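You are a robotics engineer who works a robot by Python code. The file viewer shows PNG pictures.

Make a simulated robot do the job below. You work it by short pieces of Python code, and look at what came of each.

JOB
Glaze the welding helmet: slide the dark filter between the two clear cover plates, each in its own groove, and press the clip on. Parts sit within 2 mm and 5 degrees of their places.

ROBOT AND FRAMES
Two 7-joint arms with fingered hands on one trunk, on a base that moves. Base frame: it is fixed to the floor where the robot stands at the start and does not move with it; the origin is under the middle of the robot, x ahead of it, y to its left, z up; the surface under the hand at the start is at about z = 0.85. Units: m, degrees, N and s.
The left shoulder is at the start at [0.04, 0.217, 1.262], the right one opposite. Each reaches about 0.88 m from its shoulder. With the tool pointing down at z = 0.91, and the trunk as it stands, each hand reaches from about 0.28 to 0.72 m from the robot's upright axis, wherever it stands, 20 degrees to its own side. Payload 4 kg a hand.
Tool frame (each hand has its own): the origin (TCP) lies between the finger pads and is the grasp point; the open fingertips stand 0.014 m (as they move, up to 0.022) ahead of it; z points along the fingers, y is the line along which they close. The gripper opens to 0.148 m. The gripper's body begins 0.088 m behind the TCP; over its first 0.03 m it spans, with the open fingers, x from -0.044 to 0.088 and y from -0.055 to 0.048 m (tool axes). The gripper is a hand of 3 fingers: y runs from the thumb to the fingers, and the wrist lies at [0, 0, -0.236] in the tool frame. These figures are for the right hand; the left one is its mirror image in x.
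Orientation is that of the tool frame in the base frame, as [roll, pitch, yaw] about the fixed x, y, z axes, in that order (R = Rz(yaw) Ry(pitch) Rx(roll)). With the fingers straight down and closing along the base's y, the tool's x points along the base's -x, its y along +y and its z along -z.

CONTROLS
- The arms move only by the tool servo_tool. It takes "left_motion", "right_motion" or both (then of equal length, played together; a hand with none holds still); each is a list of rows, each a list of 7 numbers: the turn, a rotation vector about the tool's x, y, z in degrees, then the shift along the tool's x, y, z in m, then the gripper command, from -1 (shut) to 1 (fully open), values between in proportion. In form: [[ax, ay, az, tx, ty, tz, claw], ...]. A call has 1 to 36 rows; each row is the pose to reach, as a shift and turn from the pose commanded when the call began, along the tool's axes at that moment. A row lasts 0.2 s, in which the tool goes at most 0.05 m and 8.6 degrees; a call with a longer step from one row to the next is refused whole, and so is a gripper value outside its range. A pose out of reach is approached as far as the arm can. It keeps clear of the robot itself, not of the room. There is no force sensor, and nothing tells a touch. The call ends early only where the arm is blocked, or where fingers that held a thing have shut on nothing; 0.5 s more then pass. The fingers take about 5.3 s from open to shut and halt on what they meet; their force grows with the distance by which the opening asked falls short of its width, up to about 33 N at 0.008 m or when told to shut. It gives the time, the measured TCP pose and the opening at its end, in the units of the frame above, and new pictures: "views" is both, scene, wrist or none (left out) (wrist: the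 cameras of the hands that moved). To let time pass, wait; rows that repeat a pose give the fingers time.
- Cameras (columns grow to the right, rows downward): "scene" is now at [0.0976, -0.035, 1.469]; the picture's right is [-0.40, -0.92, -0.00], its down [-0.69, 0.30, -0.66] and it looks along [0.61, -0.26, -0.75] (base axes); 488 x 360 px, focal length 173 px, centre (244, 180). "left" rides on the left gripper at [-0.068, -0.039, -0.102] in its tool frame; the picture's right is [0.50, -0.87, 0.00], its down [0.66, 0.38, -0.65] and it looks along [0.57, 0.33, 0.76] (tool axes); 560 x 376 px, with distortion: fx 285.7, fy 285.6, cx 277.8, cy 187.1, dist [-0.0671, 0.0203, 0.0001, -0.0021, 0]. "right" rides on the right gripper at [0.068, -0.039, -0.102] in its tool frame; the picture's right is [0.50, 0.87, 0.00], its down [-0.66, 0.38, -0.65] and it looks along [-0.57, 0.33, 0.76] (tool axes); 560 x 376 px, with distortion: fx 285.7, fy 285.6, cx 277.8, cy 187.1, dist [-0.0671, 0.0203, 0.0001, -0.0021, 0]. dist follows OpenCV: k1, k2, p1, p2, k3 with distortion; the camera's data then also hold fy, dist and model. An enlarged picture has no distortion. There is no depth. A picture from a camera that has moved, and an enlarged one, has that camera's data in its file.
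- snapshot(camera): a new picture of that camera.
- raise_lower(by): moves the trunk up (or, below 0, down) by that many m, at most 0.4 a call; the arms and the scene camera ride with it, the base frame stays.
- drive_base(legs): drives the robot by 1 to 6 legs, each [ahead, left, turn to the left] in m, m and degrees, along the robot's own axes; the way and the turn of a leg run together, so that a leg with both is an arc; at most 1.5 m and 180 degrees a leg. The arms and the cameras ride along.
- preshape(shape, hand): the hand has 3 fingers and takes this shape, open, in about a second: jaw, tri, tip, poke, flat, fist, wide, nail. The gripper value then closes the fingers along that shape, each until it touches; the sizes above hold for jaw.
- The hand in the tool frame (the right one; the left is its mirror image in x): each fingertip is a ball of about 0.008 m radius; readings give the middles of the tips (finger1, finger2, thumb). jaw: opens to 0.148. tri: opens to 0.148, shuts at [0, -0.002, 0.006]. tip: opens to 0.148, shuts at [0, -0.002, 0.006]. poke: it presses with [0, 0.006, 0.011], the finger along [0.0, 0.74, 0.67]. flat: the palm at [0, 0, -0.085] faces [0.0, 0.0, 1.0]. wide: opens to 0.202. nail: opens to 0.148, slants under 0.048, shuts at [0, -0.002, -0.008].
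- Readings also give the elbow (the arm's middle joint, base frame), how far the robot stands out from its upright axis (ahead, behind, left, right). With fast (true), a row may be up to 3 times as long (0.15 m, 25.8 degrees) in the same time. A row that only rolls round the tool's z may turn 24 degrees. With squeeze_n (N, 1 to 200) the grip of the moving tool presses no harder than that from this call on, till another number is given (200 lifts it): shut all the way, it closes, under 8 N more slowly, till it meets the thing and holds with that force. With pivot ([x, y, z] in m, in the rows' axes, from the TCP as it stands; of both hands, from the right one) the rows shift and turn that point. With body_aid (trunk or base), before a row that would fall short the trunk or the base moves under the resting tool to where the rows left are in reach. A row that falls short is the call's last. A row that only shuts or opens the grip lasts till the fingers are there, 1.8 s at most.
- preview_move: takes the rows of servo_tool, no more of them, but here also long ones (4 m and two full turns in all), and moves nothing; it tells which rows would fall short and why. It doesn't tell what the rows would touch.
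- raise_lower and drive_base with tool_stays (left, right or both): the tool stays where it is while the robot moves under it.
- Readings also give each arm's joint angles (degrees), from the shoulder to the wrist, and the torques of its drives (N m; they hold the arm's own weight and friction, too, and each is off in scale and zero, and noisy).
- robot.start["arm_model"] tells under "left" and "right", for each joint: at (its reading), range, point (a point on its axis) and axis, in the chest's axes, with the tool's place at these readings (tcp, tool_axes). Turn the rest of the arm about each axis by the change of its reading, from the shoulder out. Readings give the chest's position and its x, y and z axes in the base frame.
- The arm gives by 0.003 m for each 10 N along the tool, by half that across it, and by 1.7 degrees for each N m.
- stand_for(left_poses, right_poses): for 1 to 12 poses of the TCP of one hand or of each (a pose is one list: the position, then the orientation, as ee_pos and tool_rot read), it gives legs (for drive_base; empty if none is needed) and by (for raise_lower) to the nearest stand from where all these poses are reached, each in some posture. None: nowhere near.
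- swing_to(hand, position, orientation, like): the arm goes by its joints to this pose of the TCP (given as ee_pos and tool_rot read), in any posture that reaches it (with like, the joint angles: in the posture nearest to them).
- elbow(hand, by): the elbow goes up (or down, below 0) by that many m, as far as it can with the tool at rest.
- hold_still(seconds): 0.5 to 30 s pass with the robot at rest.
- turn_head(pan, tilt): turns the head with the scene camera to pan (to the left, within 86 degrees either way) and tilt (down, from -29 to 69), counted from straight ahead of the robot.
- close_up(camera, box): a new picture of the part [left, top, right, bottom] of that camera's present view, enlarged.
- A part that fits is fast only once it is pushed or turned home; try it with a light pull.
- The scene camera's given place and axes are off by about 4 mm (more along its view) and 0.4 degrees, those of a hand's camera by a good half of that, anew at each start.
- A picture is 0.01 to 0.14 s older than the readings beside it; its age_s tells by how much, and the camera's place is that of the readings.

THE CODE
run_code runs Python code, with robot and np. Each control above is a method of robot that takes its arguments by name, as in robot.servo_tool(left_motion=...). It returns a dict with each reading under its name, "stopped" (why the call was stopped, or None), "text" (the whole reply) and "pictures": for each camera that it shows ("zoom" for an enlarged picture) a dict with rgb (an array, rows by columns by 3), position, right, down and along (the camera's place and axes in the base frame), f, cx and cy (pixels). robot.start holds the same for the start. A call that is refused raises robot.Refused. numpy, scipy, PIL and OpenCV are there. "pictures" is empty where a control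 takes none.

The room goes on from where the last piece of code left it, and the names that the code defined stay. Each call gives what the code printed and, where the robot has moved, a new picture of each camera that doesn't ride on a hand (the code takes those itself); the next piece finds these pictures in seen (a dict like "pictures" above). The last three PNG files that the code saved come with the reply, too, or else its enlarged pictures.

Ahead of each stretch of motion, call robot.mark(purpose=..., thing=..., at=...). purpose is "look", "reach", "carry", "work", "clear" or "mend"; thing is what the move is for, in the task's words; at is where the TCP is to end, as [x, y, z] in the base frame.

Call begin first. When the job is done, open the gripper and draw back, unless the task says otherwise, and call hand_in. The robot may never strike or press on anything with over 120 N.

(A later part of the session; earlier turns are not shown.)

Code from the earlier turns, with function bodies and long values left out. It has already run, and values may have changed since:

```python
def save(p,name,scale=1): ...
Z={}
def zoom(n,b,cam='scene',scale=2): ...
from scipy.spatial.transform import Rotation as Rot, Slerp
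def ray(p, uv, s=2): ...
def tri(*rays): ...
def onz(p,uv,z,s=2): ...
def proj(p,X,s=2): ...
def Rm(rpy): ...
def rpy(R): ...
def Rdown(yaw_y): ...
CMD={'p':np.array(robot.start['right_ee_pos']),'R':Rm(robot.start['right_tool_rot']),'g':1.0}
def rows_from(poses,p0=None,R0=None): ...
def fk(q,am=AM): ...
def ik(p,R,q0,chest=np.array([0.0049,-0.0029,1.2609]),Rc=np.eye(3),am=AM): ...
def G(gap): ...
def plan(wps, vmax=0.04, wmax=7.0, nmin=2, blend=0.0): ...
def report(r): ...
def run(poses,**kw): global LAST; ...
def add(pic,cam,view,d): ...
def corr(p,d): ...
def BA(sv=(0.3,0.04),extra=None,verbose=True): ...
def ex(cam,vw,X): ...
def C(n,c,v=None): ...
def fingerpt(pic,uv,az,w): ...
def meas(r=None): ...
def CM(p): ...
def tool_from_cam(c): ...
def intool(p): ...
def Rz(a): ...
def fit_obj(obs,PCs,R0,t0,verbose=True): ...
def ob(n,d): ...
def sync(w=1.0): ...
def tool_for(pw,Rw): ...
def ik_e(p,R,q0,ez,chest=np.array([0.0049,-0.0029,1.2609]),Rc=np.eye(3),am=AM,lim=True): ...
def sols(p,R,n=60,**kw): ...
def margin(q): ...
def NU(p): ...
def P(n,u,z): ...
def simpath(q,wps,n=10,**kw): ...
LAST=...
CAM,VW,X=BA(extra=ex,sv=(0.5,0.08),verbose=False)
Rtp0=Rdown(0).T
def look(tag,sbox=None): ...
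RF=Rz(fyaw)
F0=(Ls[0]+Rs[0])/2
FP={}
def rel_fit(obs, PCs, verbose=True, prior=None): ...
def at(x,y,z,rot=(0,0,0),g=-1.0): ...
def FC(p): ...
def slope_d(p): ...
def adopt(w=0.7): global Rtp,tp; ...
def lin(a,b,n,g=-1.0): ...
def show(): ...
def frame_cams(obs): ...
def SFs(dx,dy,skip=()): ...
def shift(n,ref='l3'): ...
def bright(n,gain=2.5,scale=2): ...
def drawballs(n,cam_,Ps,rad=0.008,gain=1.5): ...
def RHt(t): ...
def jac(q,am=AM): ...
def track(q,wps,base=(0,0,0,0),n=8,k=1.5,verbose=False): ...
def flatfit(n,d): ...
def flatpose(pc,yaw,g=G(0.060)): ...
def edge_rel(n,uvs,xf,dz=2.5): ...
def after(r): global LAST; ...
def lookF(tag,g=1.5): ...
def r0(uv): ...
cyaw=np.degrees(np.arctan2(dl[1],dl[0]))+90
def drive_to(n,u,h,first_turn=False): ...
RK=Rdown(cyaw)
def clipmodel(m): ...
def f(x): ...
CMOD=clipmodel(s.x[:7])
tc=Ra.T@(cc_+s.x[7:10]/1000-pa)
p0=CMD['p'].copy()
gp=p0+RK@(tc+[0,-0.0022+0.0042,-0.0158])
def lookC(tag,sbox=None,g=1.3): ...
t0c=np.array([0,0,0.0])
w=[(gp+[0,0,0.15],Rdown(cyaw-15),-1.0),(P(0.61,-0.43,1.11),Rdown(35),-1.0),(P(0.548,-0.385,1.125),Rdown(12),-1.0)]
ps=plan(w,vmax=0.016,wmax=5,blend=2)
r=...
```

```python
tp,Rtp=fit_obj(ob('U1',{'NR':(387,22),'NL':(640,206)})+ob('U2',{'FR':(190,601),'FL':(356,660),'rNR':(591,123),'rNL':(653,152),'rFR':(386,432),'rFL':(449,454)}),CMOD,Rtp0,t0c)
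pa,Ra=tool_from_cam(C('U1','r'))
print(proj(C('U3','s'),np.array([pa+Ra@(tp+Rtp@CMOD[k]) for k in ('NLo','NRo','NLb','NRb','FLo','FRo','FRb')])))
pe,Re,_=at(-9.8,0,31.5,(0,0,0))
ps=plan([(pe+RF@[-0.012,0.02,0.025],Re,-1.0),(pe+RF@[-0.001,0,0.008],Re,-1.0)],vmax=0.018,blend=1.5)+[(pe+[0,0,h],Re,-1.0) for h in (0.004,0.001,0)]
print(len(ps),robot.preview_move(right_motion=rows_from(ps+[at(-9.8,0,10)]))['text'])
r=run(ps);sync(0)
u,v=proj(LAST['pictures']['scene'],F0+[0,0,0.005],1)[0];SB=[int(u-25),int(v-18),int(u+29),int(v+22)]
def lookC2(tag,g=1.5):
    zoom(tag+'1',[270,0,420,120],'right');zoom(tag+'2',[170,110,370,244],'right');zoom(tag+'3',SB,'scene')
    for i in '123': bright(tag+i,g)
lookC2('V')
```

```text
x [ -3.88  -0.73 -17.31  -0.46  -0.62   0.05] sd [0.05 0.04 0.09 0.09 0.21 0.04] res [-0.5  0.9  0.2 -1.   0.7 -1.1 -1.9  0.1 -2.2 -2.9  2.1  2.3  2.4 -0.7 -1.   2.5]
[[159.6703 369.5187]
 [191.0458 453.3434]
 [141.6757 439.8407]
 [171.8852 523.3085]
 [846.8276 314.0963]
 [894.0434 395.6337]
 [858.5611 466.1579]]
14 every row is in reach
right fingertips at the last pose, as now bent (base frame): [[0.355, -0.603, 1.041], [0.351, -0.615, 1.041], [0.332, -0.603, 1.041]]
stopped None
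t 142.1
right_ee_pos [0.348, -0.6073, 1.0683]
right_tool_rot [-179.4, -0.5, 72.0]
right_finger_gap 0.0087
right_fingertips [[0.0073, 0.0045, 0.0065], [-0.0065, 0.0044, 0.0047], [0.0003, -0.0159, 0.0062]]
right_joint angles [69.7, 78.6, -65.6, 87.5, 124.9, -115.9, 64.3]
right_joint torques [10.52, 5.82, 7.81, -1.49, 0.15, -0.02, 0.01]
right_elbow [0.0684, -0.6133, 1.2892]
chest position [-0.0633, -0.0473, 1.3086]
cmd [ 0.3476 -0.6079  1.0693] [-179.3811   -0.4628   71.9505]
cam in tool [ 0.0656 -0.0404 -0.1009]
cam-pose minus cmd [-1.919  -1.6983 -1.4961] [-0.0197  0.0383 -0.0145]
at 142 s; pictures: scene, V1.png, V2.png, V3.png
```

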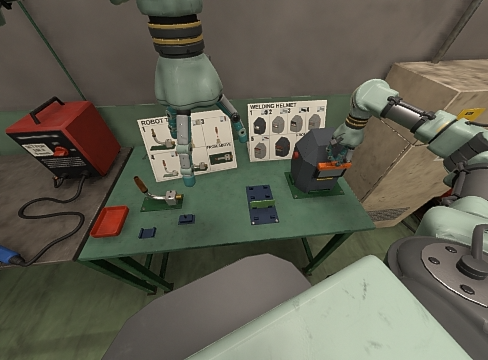

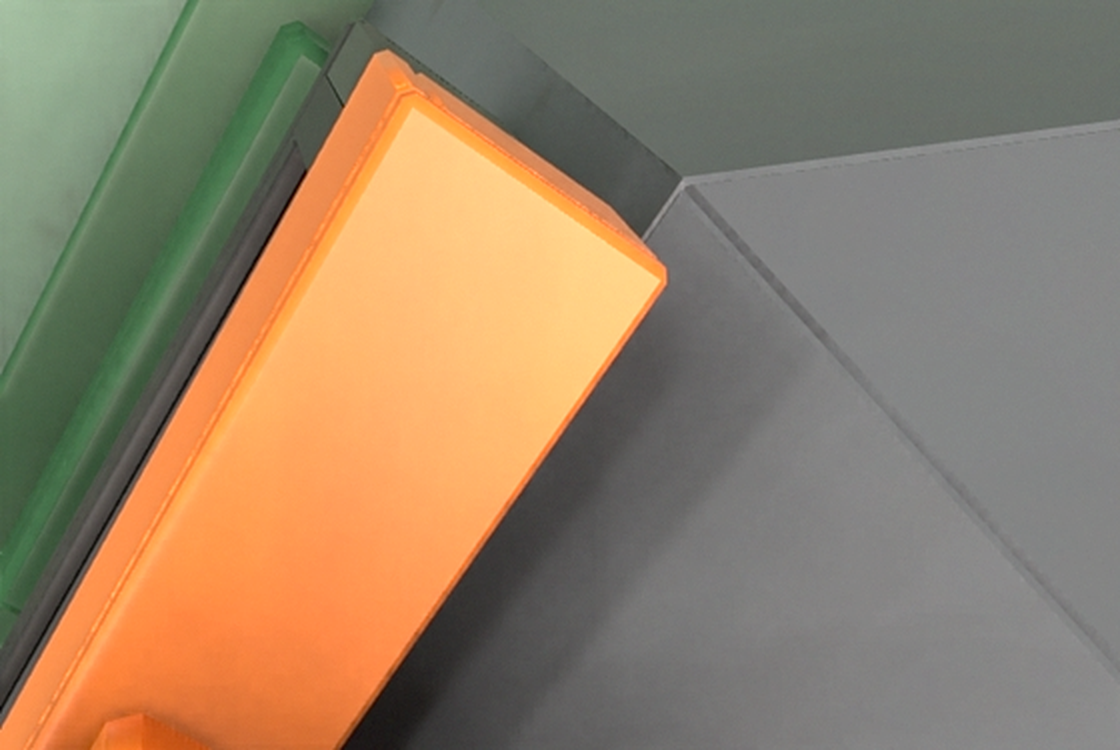

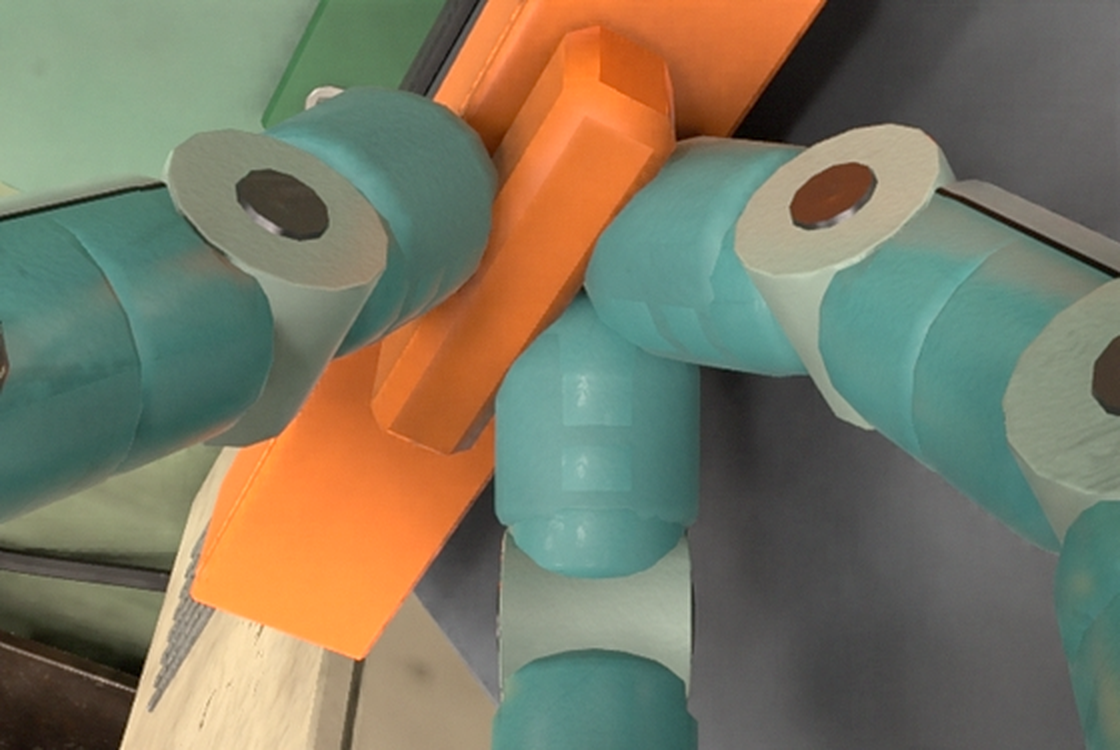

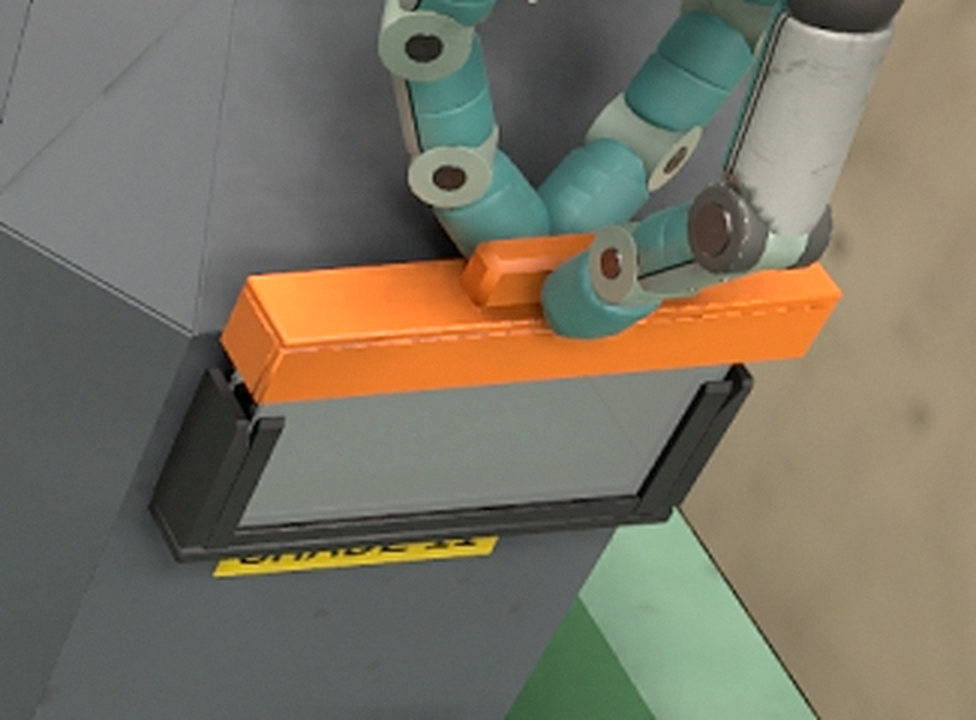

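```python
print(CMOD)
print(FP)
print(tp,Rtp)
print(CMD)
print(list(Z.keys())[-10:])
lookC2('W')
```

```text
{'NR': array([-0.0098,  0.0625,  0.    ]), 'NRo': array([-0.0102,  0.0629, -0.0003]), 'NRb': array([-0.0102,  0.0629, -0.0185]), 'rNR': array([-0.0052,  0.0179,  0.0142]), 'NL': array([0.0098, 0.0625, 0.    ]), 'NLo': array([ 0.0102,  0.0629, -0.0003]), 'NLb': array([ 0.0102,  0.0629, -0.0185]), 'rNL': array([0.0007, 0.0179, 0.0142]), 'FR': array([-0.0098, -0.0625,  0.    ]), 'FRo': array([-0.0102, -0.0629, -0.0003]), 'FRb': array([-0.0102, -0.0629, -0.0185]), 'rFR': array([-0.0052, -0.0179,  0.0142]), 'FL': array([ 0.0098, -0.0625,  0.    ]), 'FLo': array([ 0.0102, -0.0629, -0.0003]), 'FLb': array([ 0.0102, -0.0629, -0.0185]), 'rFL': array([ 0.0007, -0.0179,  0.0142])}
{'L0o': [0, 54.5, 0], 'L0i': [0, 49, 0], 'L0': [0, 51.8, 0], 'L1o': [-5.08, 54.5, 0], 'L1i': [-5.08, 49, 0], 'L1': [-5.08, 51.8, 0], 'L2o': [-11.55, 54.5, 0], 'L2i': [-11.55, 49, 0], 'L2': [-11.55, 51.8, 0], 'L3o': [-16.7, 54.5, 0], 'L3i': [-16.7, 49, 0], 'L3': [-16.7, 51.8, 0], 'Lfo': [-16.8, 59.85, 0], 'Lfi': [-16.8, 57.45, 0], 'Lbo': [-0.25, 59.85, 0], 'Lbi': [-0.25, 57.45, 0], 'Lh': [1.2, 66, 10.25], 'R0o': [0, -54.5, 0], 'R0i': [0, -49, 0], 'R0': [0, -51.8, 0], 'R1o': [-5.08, -54.5, 0], 'R1i': [-5.08, -49, 0], 'R1': [-5.08, -51.8, 0], 'R2o': [-11.55, -54.5, 0], 'R2i': [-11.55, -49, 0], 'R2': [-11.55, -51.8, 0], 'R3o': [-16.7, -54.5, 0], 'R3i': [-16.7, -49, 0], 'R3': [-16.7, -51.8, 0], 'Rfo': [-16.8, -59.85, 0], 'Rfi': [-16.8, -57.45, 0], 'Rbo': [-0.25, -59.85, 0], 'Rbi': [-0.25, -57.45, 0], 'Rh': [1.2, -66, 10.25]}
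[-0.0007 -0.0039  0.0173] [[ 0.0009  1.      0.0081]
 [ 0.9999 -0.0009 -0.0108]
 [-0.0108  0.0081 -0.9999]]
{'p': array([ 0.3476, -0.6079,  1.0693]), 'R': array([[ 0.3098,  0.9508, -0.0078],
       [ 0.9508, -0.3097,  0.011 ],
       [ 0.0081, -0.0108, -0.9999]]), 'g': -1.0}
['S3', 'T1', 'T2', 'T3', 'U1', 'U2', 'U3', 'V1', 'V2', 'V3']
at 142 s; pictures: W1.png, W2.png, W3.png
```

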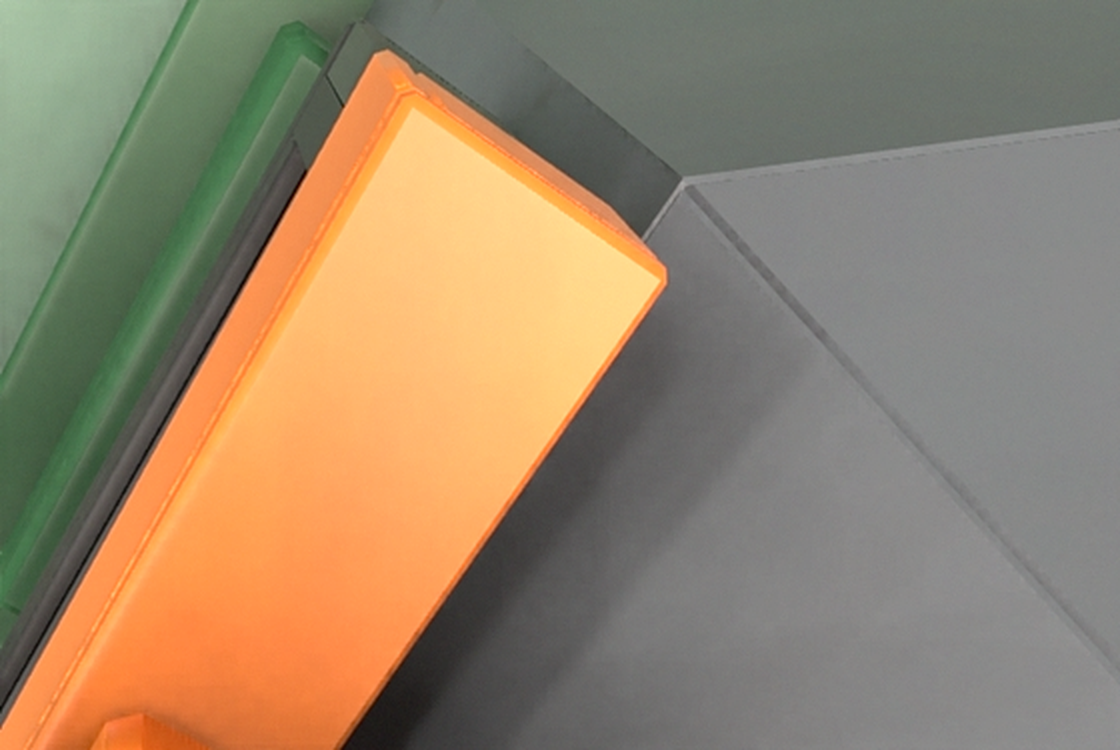

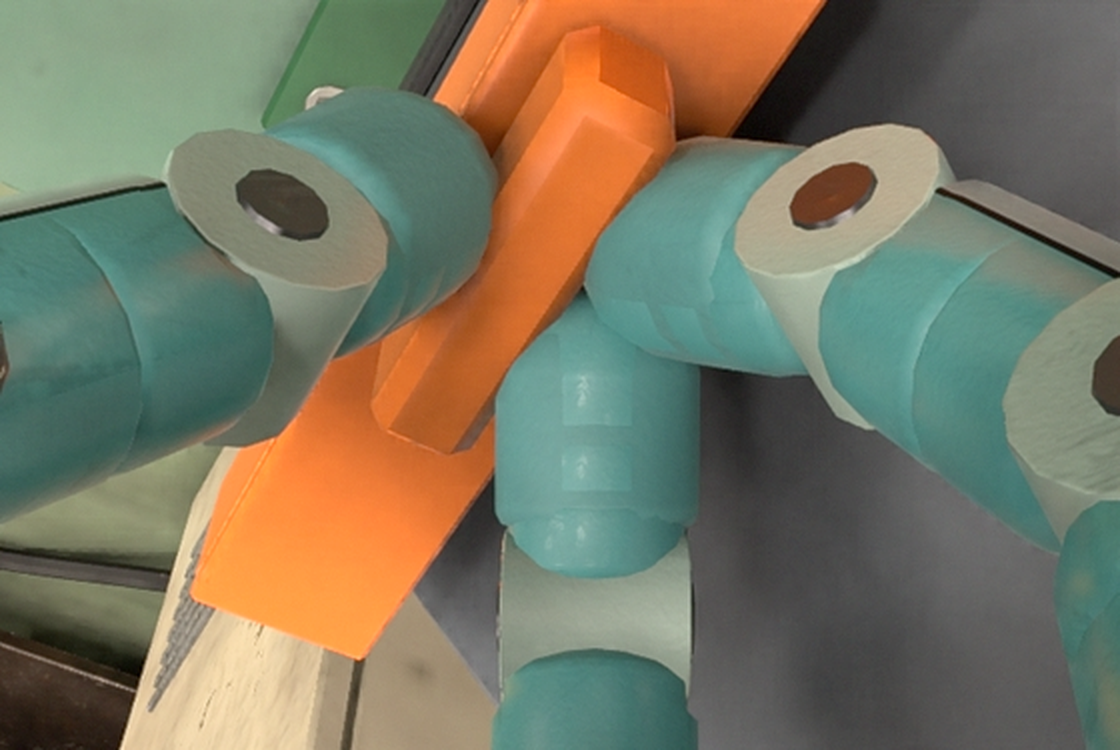

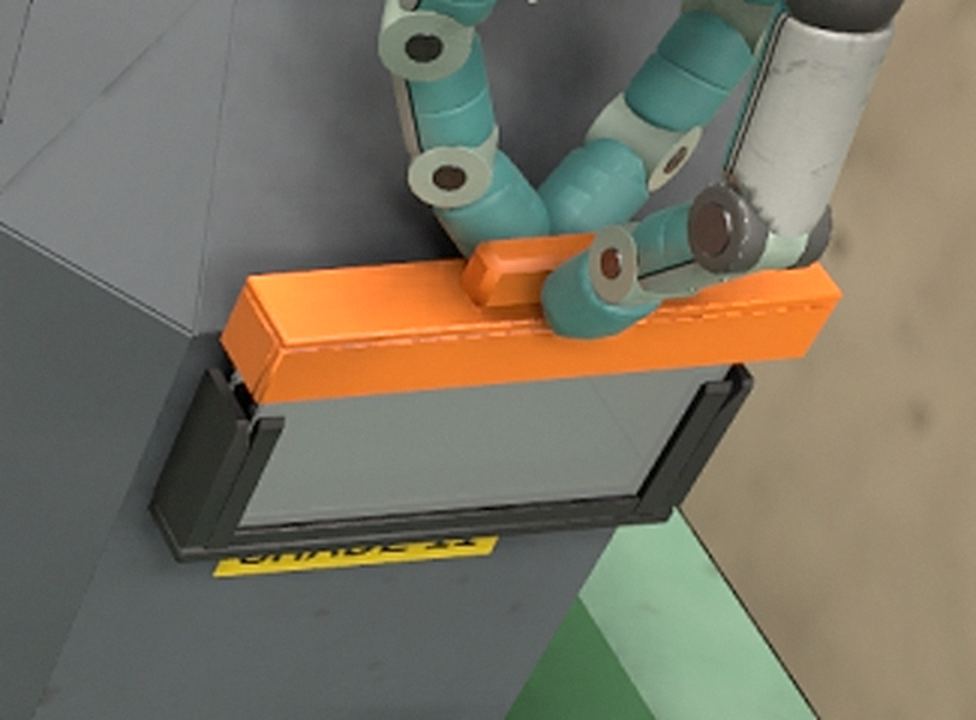

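```python
obs={'V1':('r',dict(NR=(413,107),NL=(658,279),NRb=(380,50),Lh=(684,182))),
'V2':('r',dict(FR=(196,601),FL=(361,659),rNR=(586,119),rNL=(648,148),rFR=(388,429),rFL=(451,452))),
'V3':('s',dict(NLo=(248,277),NRo=(282,344),NLb=(221,338),NRb=(255,405),FRo=(842,293),FRb=(806,355),Lh=(194,337),L3=(271,422),R3=(719,385),Lbo=(211,369)))}
x,pa,Ra,tp2,Rtp2=rel_fit(obs,CMOD)
print(pa-CMD['p'],tp2,Rtp2)
print(SB)
c=robot.snapshot(camera='scene')['pictures']['scene']
for k in ['Lfo','Rfo']:
    print(k,proj(corr(c,CAM['s']),F0+RF@np.array(FP[k])/1000))
c=robot.snapshot(camera='right')['pictures']['right']
for k in ['Lfo','Rfo','Lh','Rh','Lbo']:
    print(k,proj(corr(c,CAM['r']),F0+RF@np.array(FP[k])/1000))
save(c,'wr.png',2)
```

```text
from readings [-11.11  -2.22  30.01  -0.03   0.03  -0.01]
fit [-11.89  -1.09  30.64   0.01  -0.39   0.77] sd [0.21 0.14 0.26 0.12 0.28 0.11]
res [ 0.  -0.7  0.8 -0.7  1.   1.1 -2.5 -0.2  0.5 -0.7 -0.1  0.3 -0.8 -1.5  1.7  1.   0.4  0.3 -1.1  1.4 -1.9  1.6  2.7 -0.  -1.   0.8  2.3 -0.9  1.4
  1.4 -0.8 -0.3 -0.6 -1.4  0.9 -2.2 -0.5 -1.1 -2.5  2.   0.  -0.5 -0.7 -0.8 -0.4 -1.   0.3  0.2 -0.3 -0.1 -0.5 -0.2]
[-0.0022 -0.0007 -0.001 ] [-0.0004 -0.004   0.0172] [[ 0.0134  0.9999  0.0042]
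 [ 0.9997 -0.0133 -0.0192]
 [-0.0192  0.0045 -0.9998]]
[305, 148, 359, 188]
Lfo [[636.0921 343.1173]]
Rfo [[693.4303 338.4872]]
Lfo [[644.1955  22.5237]]
Rfo [[440.8356 367.0753]]
Lh [[731.7508  49.9962]]
Rh [[477.6672 417.9904]]
Lbo [[700.2233  62.2139]]
at 142 s; pictures: wr.png
```

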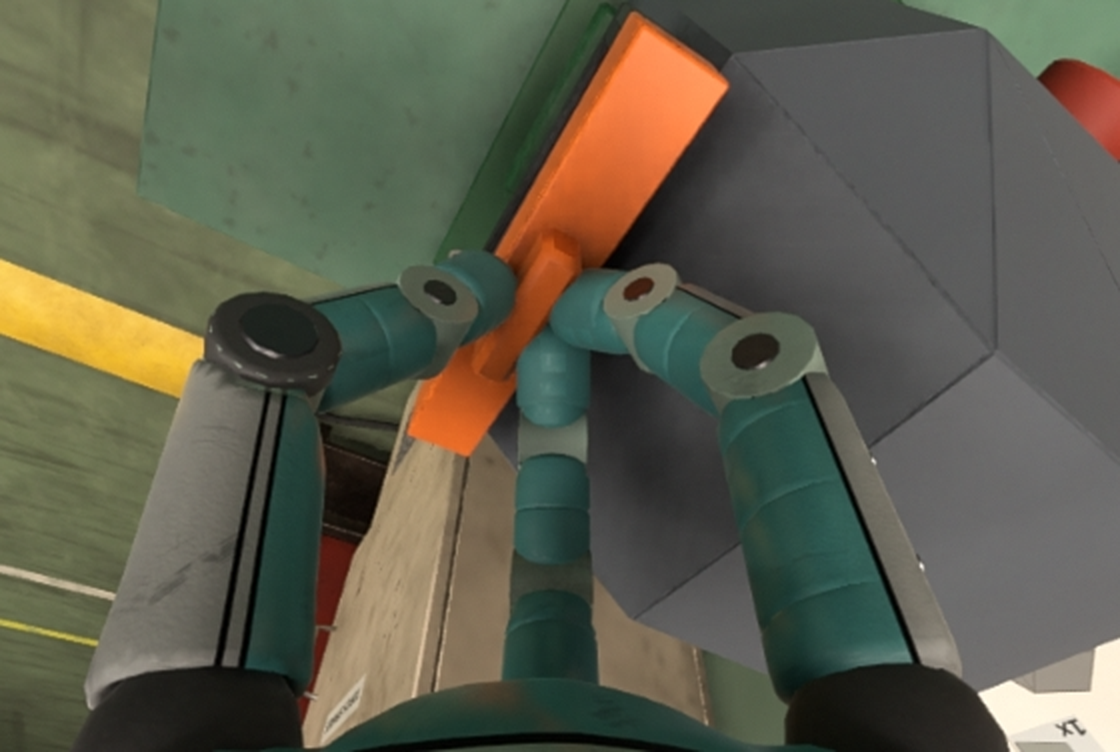

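```python
adopt(0.8)
robot.mark(purpose='carry',thing='clip',at=list(map(float,at(-9.9,0,15)[0])))
r=run(lin(x[:6],[-10.6,0,21,0,0,0],5))
lookC2('X')
pa_,Ra_=tool_from_cam(C('X1','r'))
print(RF.T@(pa_+Ra_@tp-F0)*1000, Rot.from_matrix(RF.T@Ra_@Rtp).as_rotvec(degrees=True))
print(r['text'])
```

```text
stopped None
t 143.4
right_ee_pos [0.3492, -0.6074, 1.0582]
right_tool_rot [-178.7, -0.5, 71.3]
right_finger_gap 0.0087
right_fingertips [[0.0073, 0.0045, 0.0065], [-0.0065, 0.0044, 0.0047], [0.0003, -0.0159, 0.0062]]
right_joint angles [68.8, 77.9, -65.9, 86.5, 124.3, -114.8, 63.8]
right_joint torques [10.0, 6.16, 7.53, -1.33, 0.04, 0.14, -0.05]
right_elbow [0.0704, -0.6143, 1.2878]
chest position [-0.0632, -0.0473, 1.3086]
cmd [ 0.3471 -0.608   1.0586] [-178.8977   -0.2418   71.2358]
cam in tool [ 0.0672 -0.0404 -0.1019]
[-9.7406  0.0922 21.2795] [0.1543 0.0974 0.2281]
t: 143.4
left_ee_pos: [0.3088, -0.1175, 1.3111]
left_tool_rot: [180.0, -0.1, 179.7]
left_finger_gap: 0.1477
left_shape: jaw
left_fingertips: [[-0.0711, 0.0408, 0.0061], [0.0707, 0.0415, 0.0065], [0.0002, -0.0825, 0.0051]]
left_joint angles: [120.9, 3.1, -83.9, 90.9, -99.0, 118.6, -38.7]
left_joint torques: [16.37, 2.47, 5.07, -3.63, -0.11, 0.04, 0.01]
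left_elbow: [0.2846, 0.1579, 1.4993]
right_ee_pos: [0.3492, -0.6074, 1.0582]
right_tool_rot: [-178.7, -0.5, 71.3]
right_finger_gap: 0.0087
right_shape: jaw
right_fingertips: [[0.0073, 0.0045, 0.0065], [-0.0065, 0.0044, 0.0047], [0.0003, -0.0159, 0.0062]]
right_joint angles: [68.8, 77.9, -65.9, 86.5, 124.3, -114.8, 63.8]
right_joint torques: [10.0, 6.16, 7.53, -1.33, 0.04, 0.14, -0.05]
right_elbow: [0.0704, -0.6143, 1.2878]
right joints allow a turn about the tool's z of: [110.0, -260.0]
trunk travel left (down, up): [-0.481, 0.024]
robot x, y, heading: [-0.0671, -0.0421, -0.3]
stands out: [0.486, 0.276, 0.276, 0.644]
chest position: [-0.0632, -0.0473, 1.3086]
chest axes: [[1.0, -0.0059, -0.0039], [0.0059, 1.0, 0.0026], [0.0039, -0.0026, 1.0]]
head pan, tilt: [-23.5, 48.3]
at 143 s; pictures: scene, X1.png, X2.png, X3.png
```

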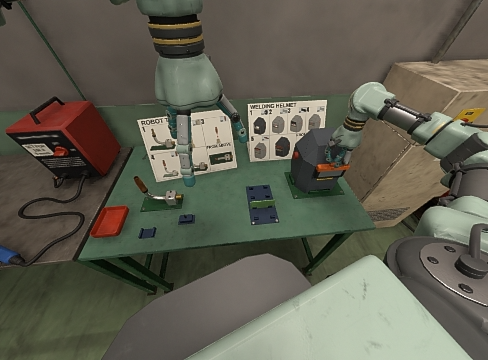

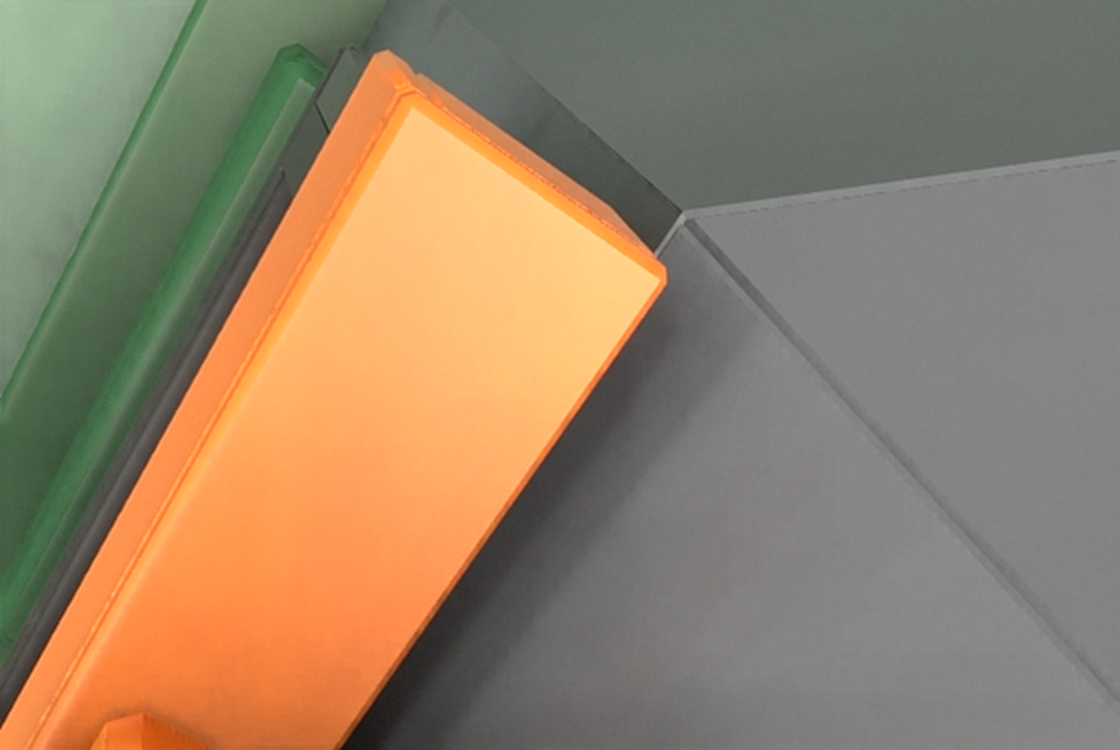

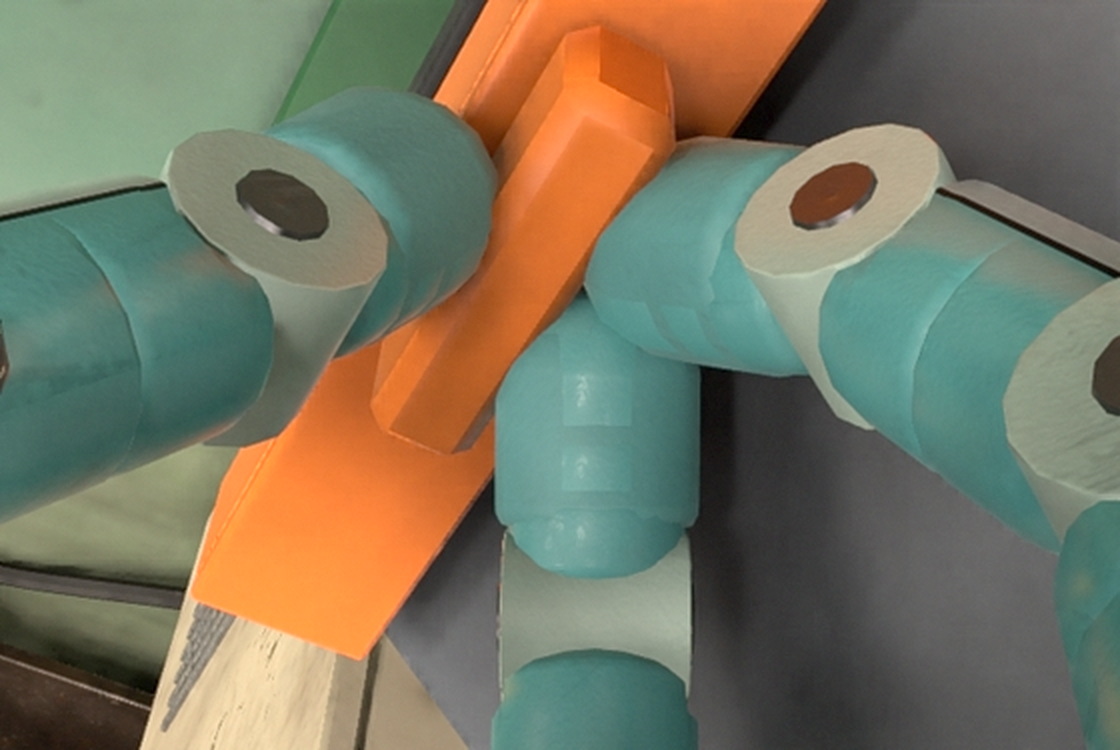

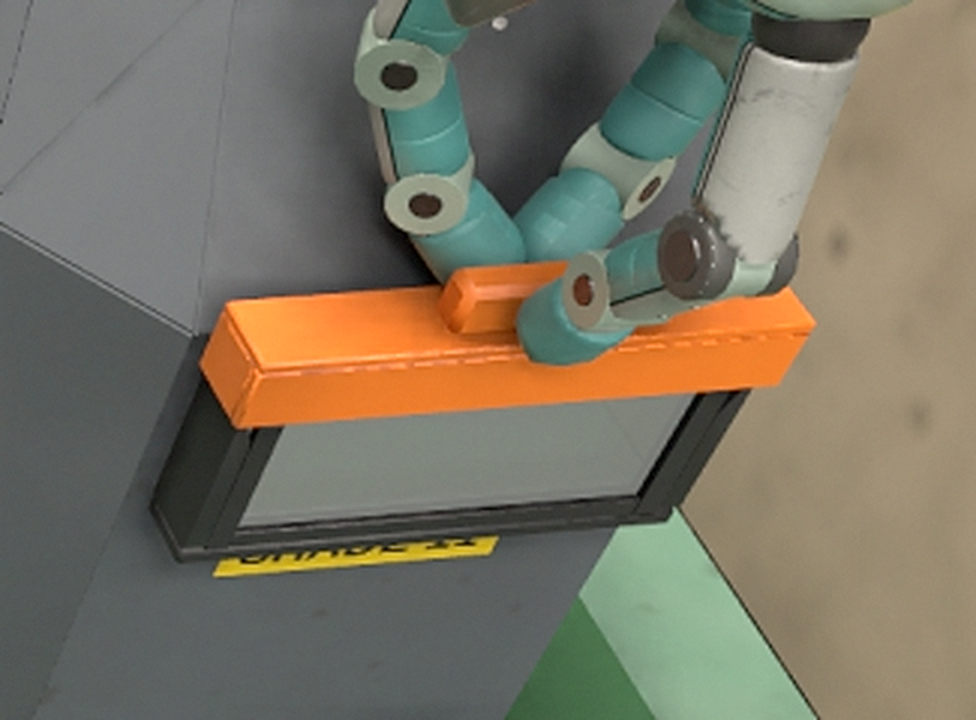

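```python
import cv2
def shift(a,b,uv,w=30,s=60):
    A=cv2.resize(Z[a]['rgb'],None,fx=2,fy=2,interpolation=cv2.INTER_CUBIC).astype(np.float32);B=cv2.resize(Z[b]['rgb'],None,fx=2,fy=2,interpolation=cv2.INTER_CUBIC).astype(np.float32)
    u,v=int(uv[0]),int(uv[1])
    T=A[v-w:v+w+1,u-w:u+w+1]
    u0,v0=max(0,u-w-s),max(0,v-w-s)
    S=B[v0:v+w+s+1,u0:u+w+s+1]
    m=cv2.matchTemplate(S,T,cv2.TM_CCOEFF_NORMED);_,mx,_,l=cv2.minMaxLoc(m)
    i,j=l
    def sub(a,b,c): return 0.5*(a-c)/(a-2*b+c)
    dx=sub(*m[j,i-1:i+2]) if 0<i<m.shape[1]-1 else 0;dy=sub(*m[j-1:j+2,i]) if 0<j<m.shape[0]-1 else 0
    return np.array([u0+i+w+dx-u,v0+j+w+dy-v]),mx
for uv in [(178,555),(220,570),(640,495),(670,515),(120,295)]:
    print(uv,shift('V3','X3',uv,w=30,s=8))
d=np.mean([shift('V3','X3',uv,w=30,s=8)[0] for uv in [(178,555),(220,570),(640,495),(670,515)]],0)
A=lambda uv:tuple(np.array(uv)+d)
obs={'X1':('r',dict(NR=(413,107),NL=(658,279),NRb=(380,50),Lh=(685,214))),
'X2':('r',dict(FR=(196,601),FL=(361,659),rNR=(586,119),rNL=(648,148),rFR=(388,429),rFL=(451,452))),
'X3':('s',dict(NLo=(226,302),NRo=(260,370),NLb=(201,363),NRb=(235,429),FRo=(816,323),FRb=(781,384),Lh=A((194,337)),L3=A((271,422)),R3=A((719,385)),Lbo=A((211,369))))}
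x,pa,Ra,tp2,Rtp2=rel_fit(obs,CMOD)
print(pa-CMD['p'],tp2,Rtp2)
zoom('X4',[310,160,330,180],'scene');zoom('X5',[336,158,356,178],'scene');bright('X4',1.8);bright('X5',1.8)
```

```text
(178, 555) (array([ 0.1382, -0.0099], dtype=float32), 0.9930680394172668)
(220, 570) (array([0.0254, 0.0002], dtype=float32), 0.9984194040298462)
(640, 495) (array([0.177, 0.093], dtype=float32), 0.9977046847343445)
(670, 515) (array([0.1007, 0.0101], dtype=float32), 0.9989995360374451)
(120, 295) (array([ 0.1462, -0.0684], dtype=float32), 0.9950603246688843)
from readings [-9.74  0.09 21.28  0.15  0.1   0.23]
fit [-10.88   0.27  21.7    0.11   0.13   0.27] sd [0.2  0.13 0.26 0.13 0.28 0.11]
res [-0.1 -0.7  0.8 -0.6  0.9  1.  -2.  -0.1  0.5 -0.9 -0.1  0.1 -0.9 -1.4  1.7  1.1  0.3  0.3 -1.1  1.4 -0.8  2.3  2.4 -1.  -1.1  0.9  0.9 -0.6  1.4
  1.  -0.7 -0.4 -0.4 -1.3  1.  -2.1 -0.4 -0.8 -2.4  2.  -0.5 -0.3 -0.5 -0.5 -0.1 -0.4  0.1  0.1 -0.4 -0.3 -0.3 -0.4]
[-0.0001  0.0003  0.0007] [-0.0004 -0.004   0.0172] [[ 0.0135  0.9999  0.0035]
 [ 0.9997 -0.0135 -0.0189]
 [-0.0189  0.0037 -0.9998]]
at 143 s; pictures: X4.png, X5.png
```

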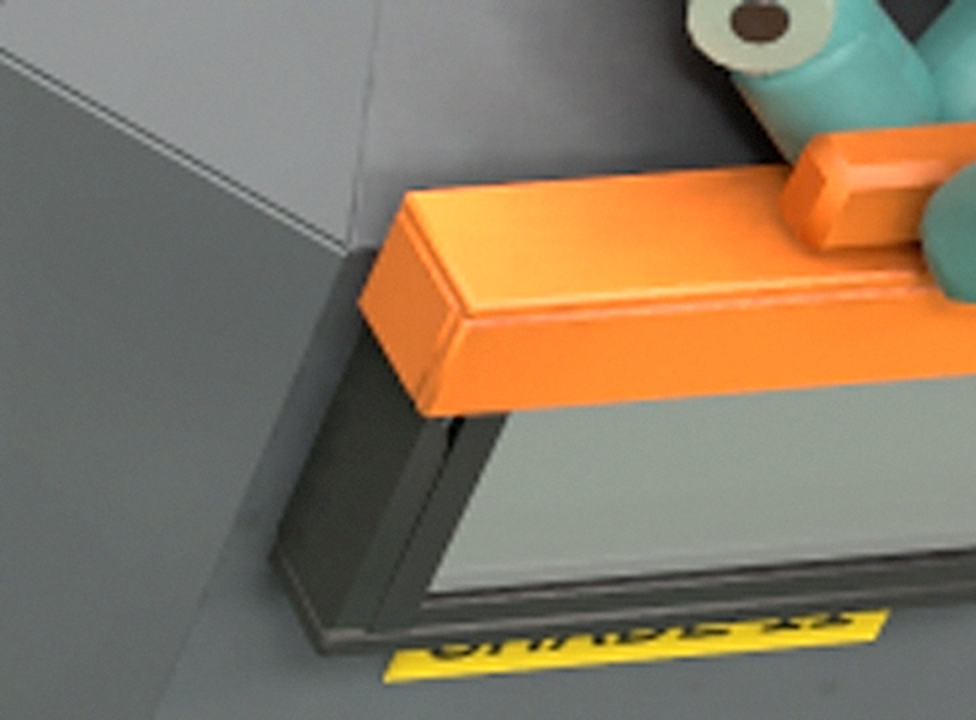

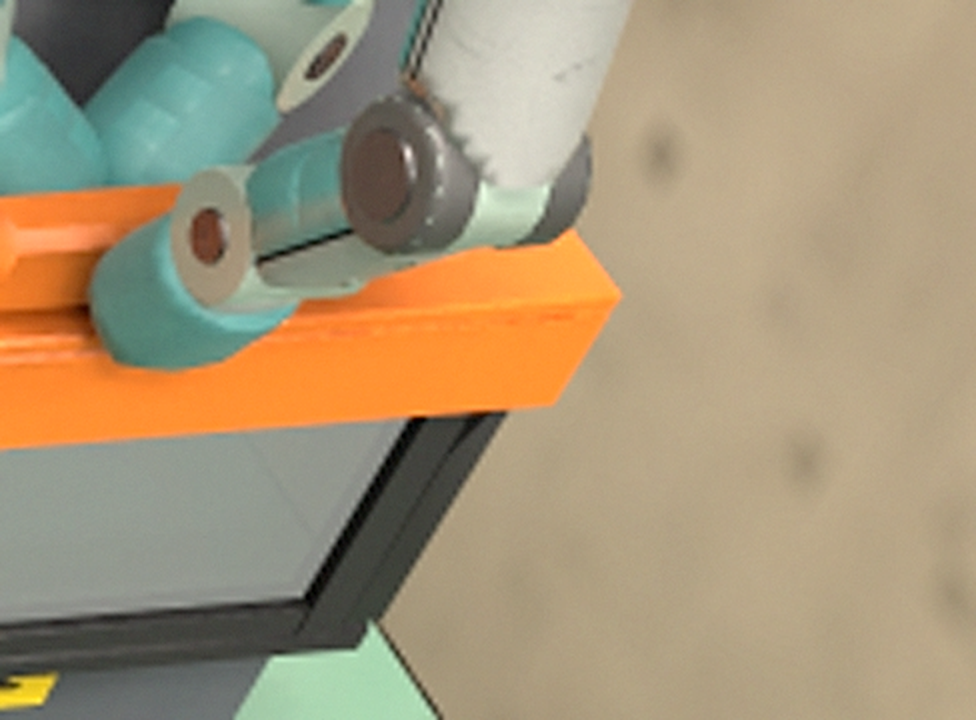

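```python
adopt(0.6)
for z in (21,19,17,16,15,14,13):
    p,R,g=at(-10.3,0,z)
    print(z,[round(slope_d(p+R@np.array(q)),1) for q in ([0.0073,0.0045,0.0065],[-0.0065,0.0044,0.0047],[0.0234,0.0135,-0.010],[-0.0234,0.0135,-0.010])],FC(p+R@np.array([0.0073,0.0045,0.0065])).round(1))
```

```text
21 [np.float64(15.2), np.float64(16.5), np.float64(17.8), np.float64(18.2)] [-1.4  7.5 31.5]
19 [np.float64(14.0), np.float64(15.2), np.float64(16.5), np.float64(16.9)] [-1.4  7.5 29.5]
17 [np.float64(12.7), np.float64(14.0), np.float64(15.3), np.float64(15.7)] [-1.4  7.5 27.5]
16 [np.float64(12.1), np.float64(13.4), np.float64(14.7), np.float64(15.1)] [-1.4  7.5 26.5]
15 [np.float64(11.5), np.float64(12.8), np.float64(14.1), np.float64(14.5)] [-1.4  7.5 25.5]
14 [np.float64(10.9), np.float64(12.2), np.float64(13.5), np.float64(13.9)] [-1.4  7.5 24.5]
13 [np.float64(10.3), np.float64(11.5), np.float64(12.9), np.float64(13.3)] [-1.4  7.5 23.5]
at 143 s; pictures: none, as the robot has not moved
```

```python
cur=np.r_[RF.T@(CMD['p']+CMD['R']@tp-F0)*1000,Rot.from_matrix(RF.T@CMD['R']@Rtp).as_rotvec(degrees=True)]
print(cur)
r=run(lin(cur,[-10.4,0,16.0,0,0,0],5))
lookC2('Y')
pa_,Ra_=tool_from_cam(C('Y1','r'))
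print(RF.T@(pa_+Ra_@tp-F0)*1000, Rot.from_matrix(RF.T@Ra_@Rtp).as_rotvec(degrees=True))
for uv in [(413,107),(658,279)]: print(shift('X1','Y1',uv,w=15,s=30))
for uv in [(586,119),(451,452)]: print(shift('X2','Y2',uv,w=15,s=30))
```

```text
[-10.7664   0.1616  21.4174   0.0737   0.0722   0.1391]
stopped None
t 144.8
right_ee_pos [0.3497, -0.606, 1.0539]
right_tool_rot [-179.3, -0.5, 70.9]
right_finger_gap 0.0088
right_fingertips [[0.0073, 0.0045, 0.0065], [-0.0065, 0.0044, 0.0047], [0.0003, -0.0159, 0.0062]]
right_joint angles [67.9, 78.1, -65.9, 86.6, 123.2, -113.0, 63.4]
right_joint torques [9.08, 6.61, 6.75, -1.76, -0.23, -0.21, -0.11]
right_elbow [0.0698, -0.614, 1.2847]
chest position [-0.0632, -0.0465, 1.3112]
cmd [ 0.3473 -0.6081  1.0536] [-178.9143   -0.2002   71.2294]
cam in tool [ 0.0667 -0.039  -0.1023]
[-8.4914  1.3626 16.9491] [ 0.3403 -0.3317 -0.2139]
(array([-21.2872,  -9.6535], dtype=float32), 0.9564383029937744)
(array([-23.645 , -17.6767], dtype=float32), 0.9737103581428528)
(array([ 3.1545, -8.4989], dtype=float32), 0.9457212686538696)
(array([4.8505, 7.0457], dtype=float32), 0.893507182598114)
at 145 s; pictures: scene, Y1.png, Y2.png, Y3.png
```

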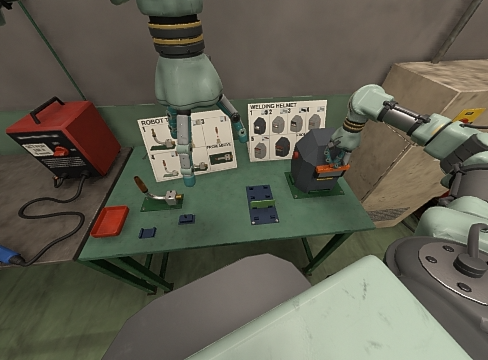

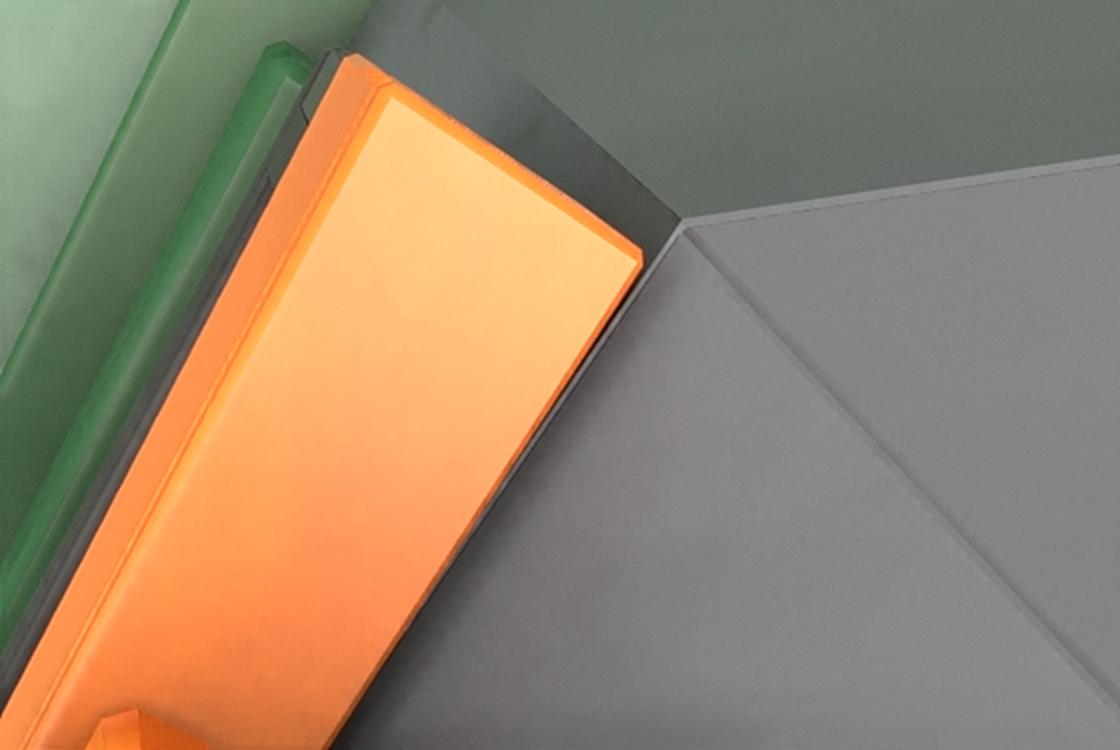

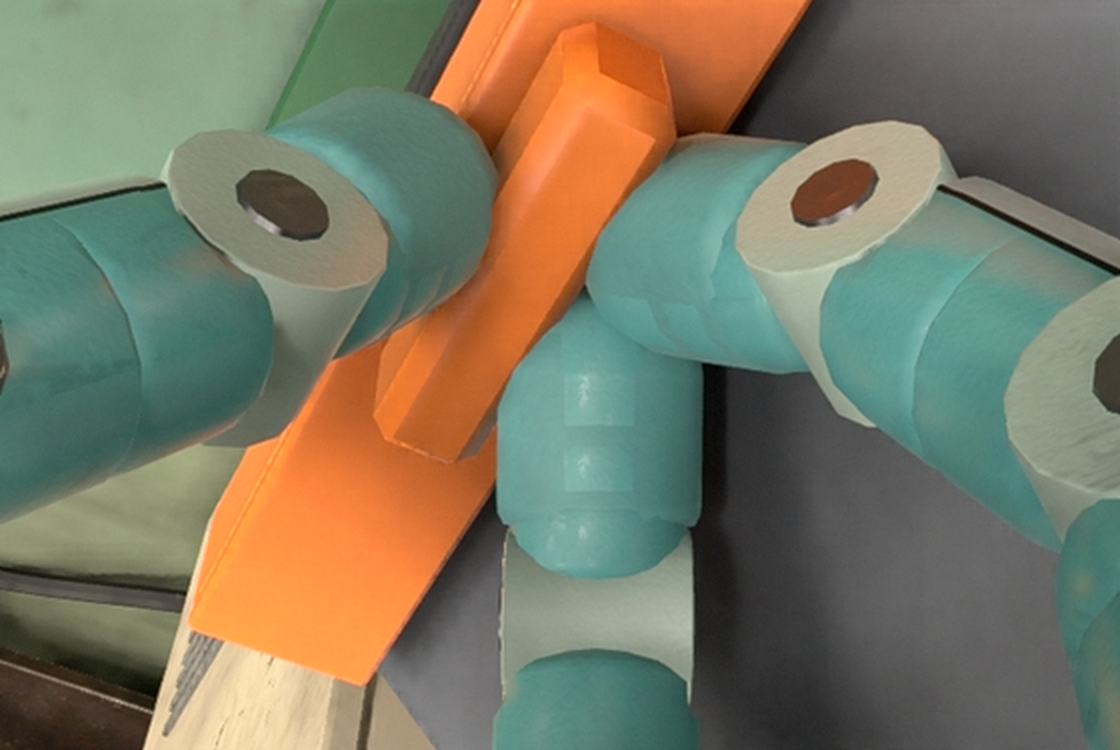

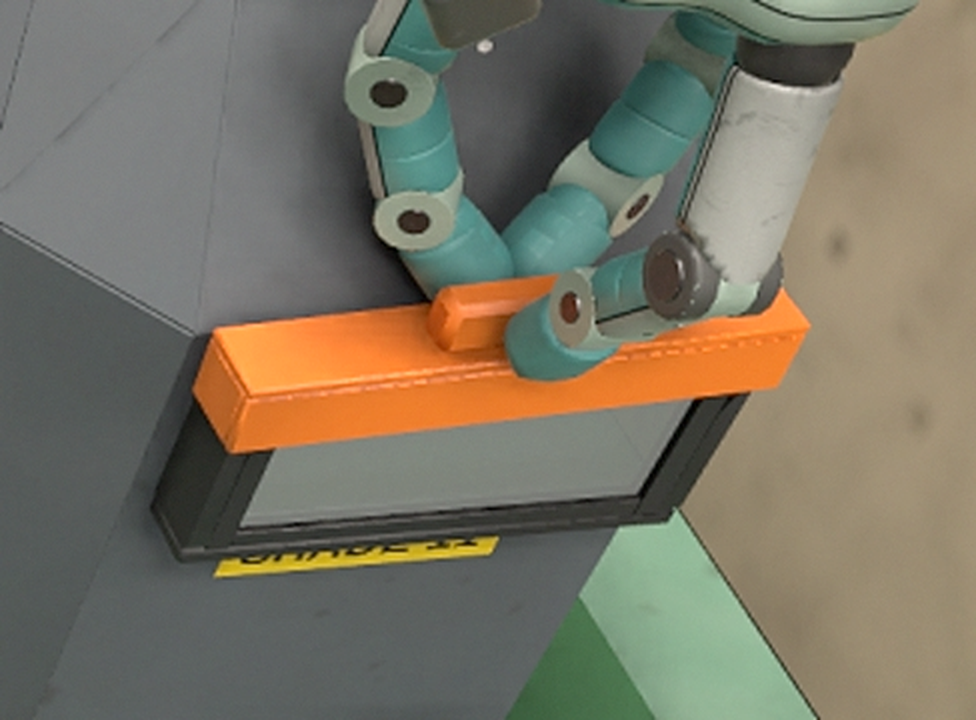

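```python
def dsc(n): return np.mean([shift('V3',n,uv,w=30,s=12)[0] for uv in [(178,555),(220,570),(640,495),(670,515)]],0)
d=dsc('Y3');print(d)
A=lambda uv:tuple(np.array(uv)+d)
X3p=dict(NLo=(226,302),NRo=(260,370),NLb=(201,363),NRb=(235,429),FRo=(816,323),FRb=(781,384))
Y3p={k:tuple(np.array(v)+shift('X3','Y3',v,w=12,s=40)[0]) for k,v in X3p.items()};print(Y3p)
obs={'Y1':('r',dict(NR=(391.7,97.3),NL=(634.4,261.3),NRb=(349,54),Lh=(684,223))),
'Y2':('r',dict(FR=(192,629),FL=(363,686),rNR=(589,110.5),rNL=(651,139),rFR=(391,438),rFL=(456,460))),
'Y3':('s',dict(**Y3p,Lh=A((194,337)),L3=A((271,422)),R3=A((719,385)),Lbo=A((211,369))))}
x,pa,Ra,tp2,Rtp2=rel_fit(obs,CMOD)
print(RF.T@(pa-CMD['p']),tp2,Rtp2)
R_=Rot.from_rotvec(np.radians(x[3:6])).as_matrix()
for k in ['NRb','NLb','FRb','FLb','NLo','FLo']: print(k,(x[:3]+R_@CMOD[k]*1000).round(1))
```

```text
[0.9706 0.1793]
{'NLo': (np.float64(215.2800750732422), np.float64(328.3398132324219)), 'NRo': (np.float64(248.9777069091797), np.float64(395.7907409667969)), 'NLb': (np.float64(194.07562255859375), np.float64(388.5962219238281)), 'NRb': (np.float64(228.40072631835938), np.float64(453.57366943359375)), 'FRo': (np.float64(810.83935546875), np.float64(325.9169921875)), 'FRb': (np.float64(779.9077758789062), np.float64(386.1992492675781))}
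from readings [-8.49  1.36 16.95  0.34 -0.33 -0.21]
fit [-10.28   0.44  16.87  -2.82   0.8    0.54] sd [0.2  0.13 0.26 0.13 0.28 0.12]
res [-0.1 -0.7  0.8 -0.3  1.2  0.9 -1.8 -0.1  1.1  0.2 -0.6 -0.3 -1.5 -1.3  1.2  0.8  0.9  0.1 -1.1  1.  -1.4  2.3  2.2 -1.4 -0.8  0.9  1.1 -0.5  1.1
  0.7 -0.3  0.  -0.2 -1.3  1.2 -2.1 -0.7 -0.6 -2.2  2.1 -1.2 -0.4  0.2 -0.5  0.1 -0.3  0.2 -0.1 -0.2 -0.4 -0.3 -0.4]
[0.0002 0.0005 0.0004] [-0.0006 -0.0042  0.0167] [[ 0.0253  0.998   0.0577]
 [ 0.9997 -0.0254  0.0001]
 [ 0.0016  0.0577 -0.9983]]
NRb [-21.4  62.2  -4.5]
NLb [-0.9 62.4 -4.8]
FRb [-20.2 -63.4   1.6]
FLb [  0.3 -63.2   1.3]
NLo [-0.7 63.3 13.3]
FLo [  0.6 -62.3  19.5]
at 145 s; pictures: none, as the robot has not moved
```

```python
def curp(): return np.r_[RF.T@(CMD['p']+CMD['R']@tp-F0)*1000,Rot.from_matrix(RF.T@CMD['R']@Rtp).as_rotvec(degrees=True)]
cur=curp();print(cur)
r=run(lin(cur,[-11.3,-0.5,16.0,0.3,0,-0.7],4))
lookC2('AA')
pa_,Ra_=tool_from_cam(C('AA1','r'))
print(RF.T@(pa_+Ra_@tp-F0)*1000, Rot.from_matrix(RF.T@Ra_@Rtp).as_rotvec(degrees=True))
for uv in [(413,107),(658,279)]: print(shift('X1','AA1',uv,w=15,s=40))
for uv in [(586,119),(451,452)]: print(shift('X2','AA2',uv,w=15,s=30))
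```

```text
[-10.4  -0.   16.   -0.   -0.    0. ]
stopped None
t 145.7
right_ee_pos [0.3493, -0.6088, 1.0532]
right_tool_rot [-179.0, -0.6, 70.4]
right_finger_gap 0.0087
right_fingertips [[0.0067, 0.0041, 0.0061], [-0.0065, 0.0044, 0.0047], [0.0003, -0.0159, 0.0062]]
right_joint angles [67.9, 78.2, -65.9, 86.6, 123.4, -113.2, 63.7]
right_joint torques [10.01, 8.09, 6.84, -1.56, -0.2, -0.26, 0.02]
right_elbow [0.0698, -0.614, 1.2847]
chest position [-0.0629, -0.0469, 1.3112]
cmd [ 0.3462 -0.6084  1.0536] [-178.9084   -0.5001   70.5293]
cam in tool [ 0.0667 -0.041  -0.1024]
[-10.0069  -1.4784  16.6227] [ 0.3312 -0.0894 -0.6972]
(array([-29.8406, -14.8927], dtype=float32), 0.9526302814483643)
(array([-28.9163, -25.2476], dtype=float32), 0.9719000458717346)
(array([ -0.7442, -10.1425], dtype=float32), 0.9584057331085205)
(array([4.6481, 6.6956], dtype=float32), 0.9260101914405823)
at 146 s; pictures: scene, AA1.png, AA2.png, AA3.png
```

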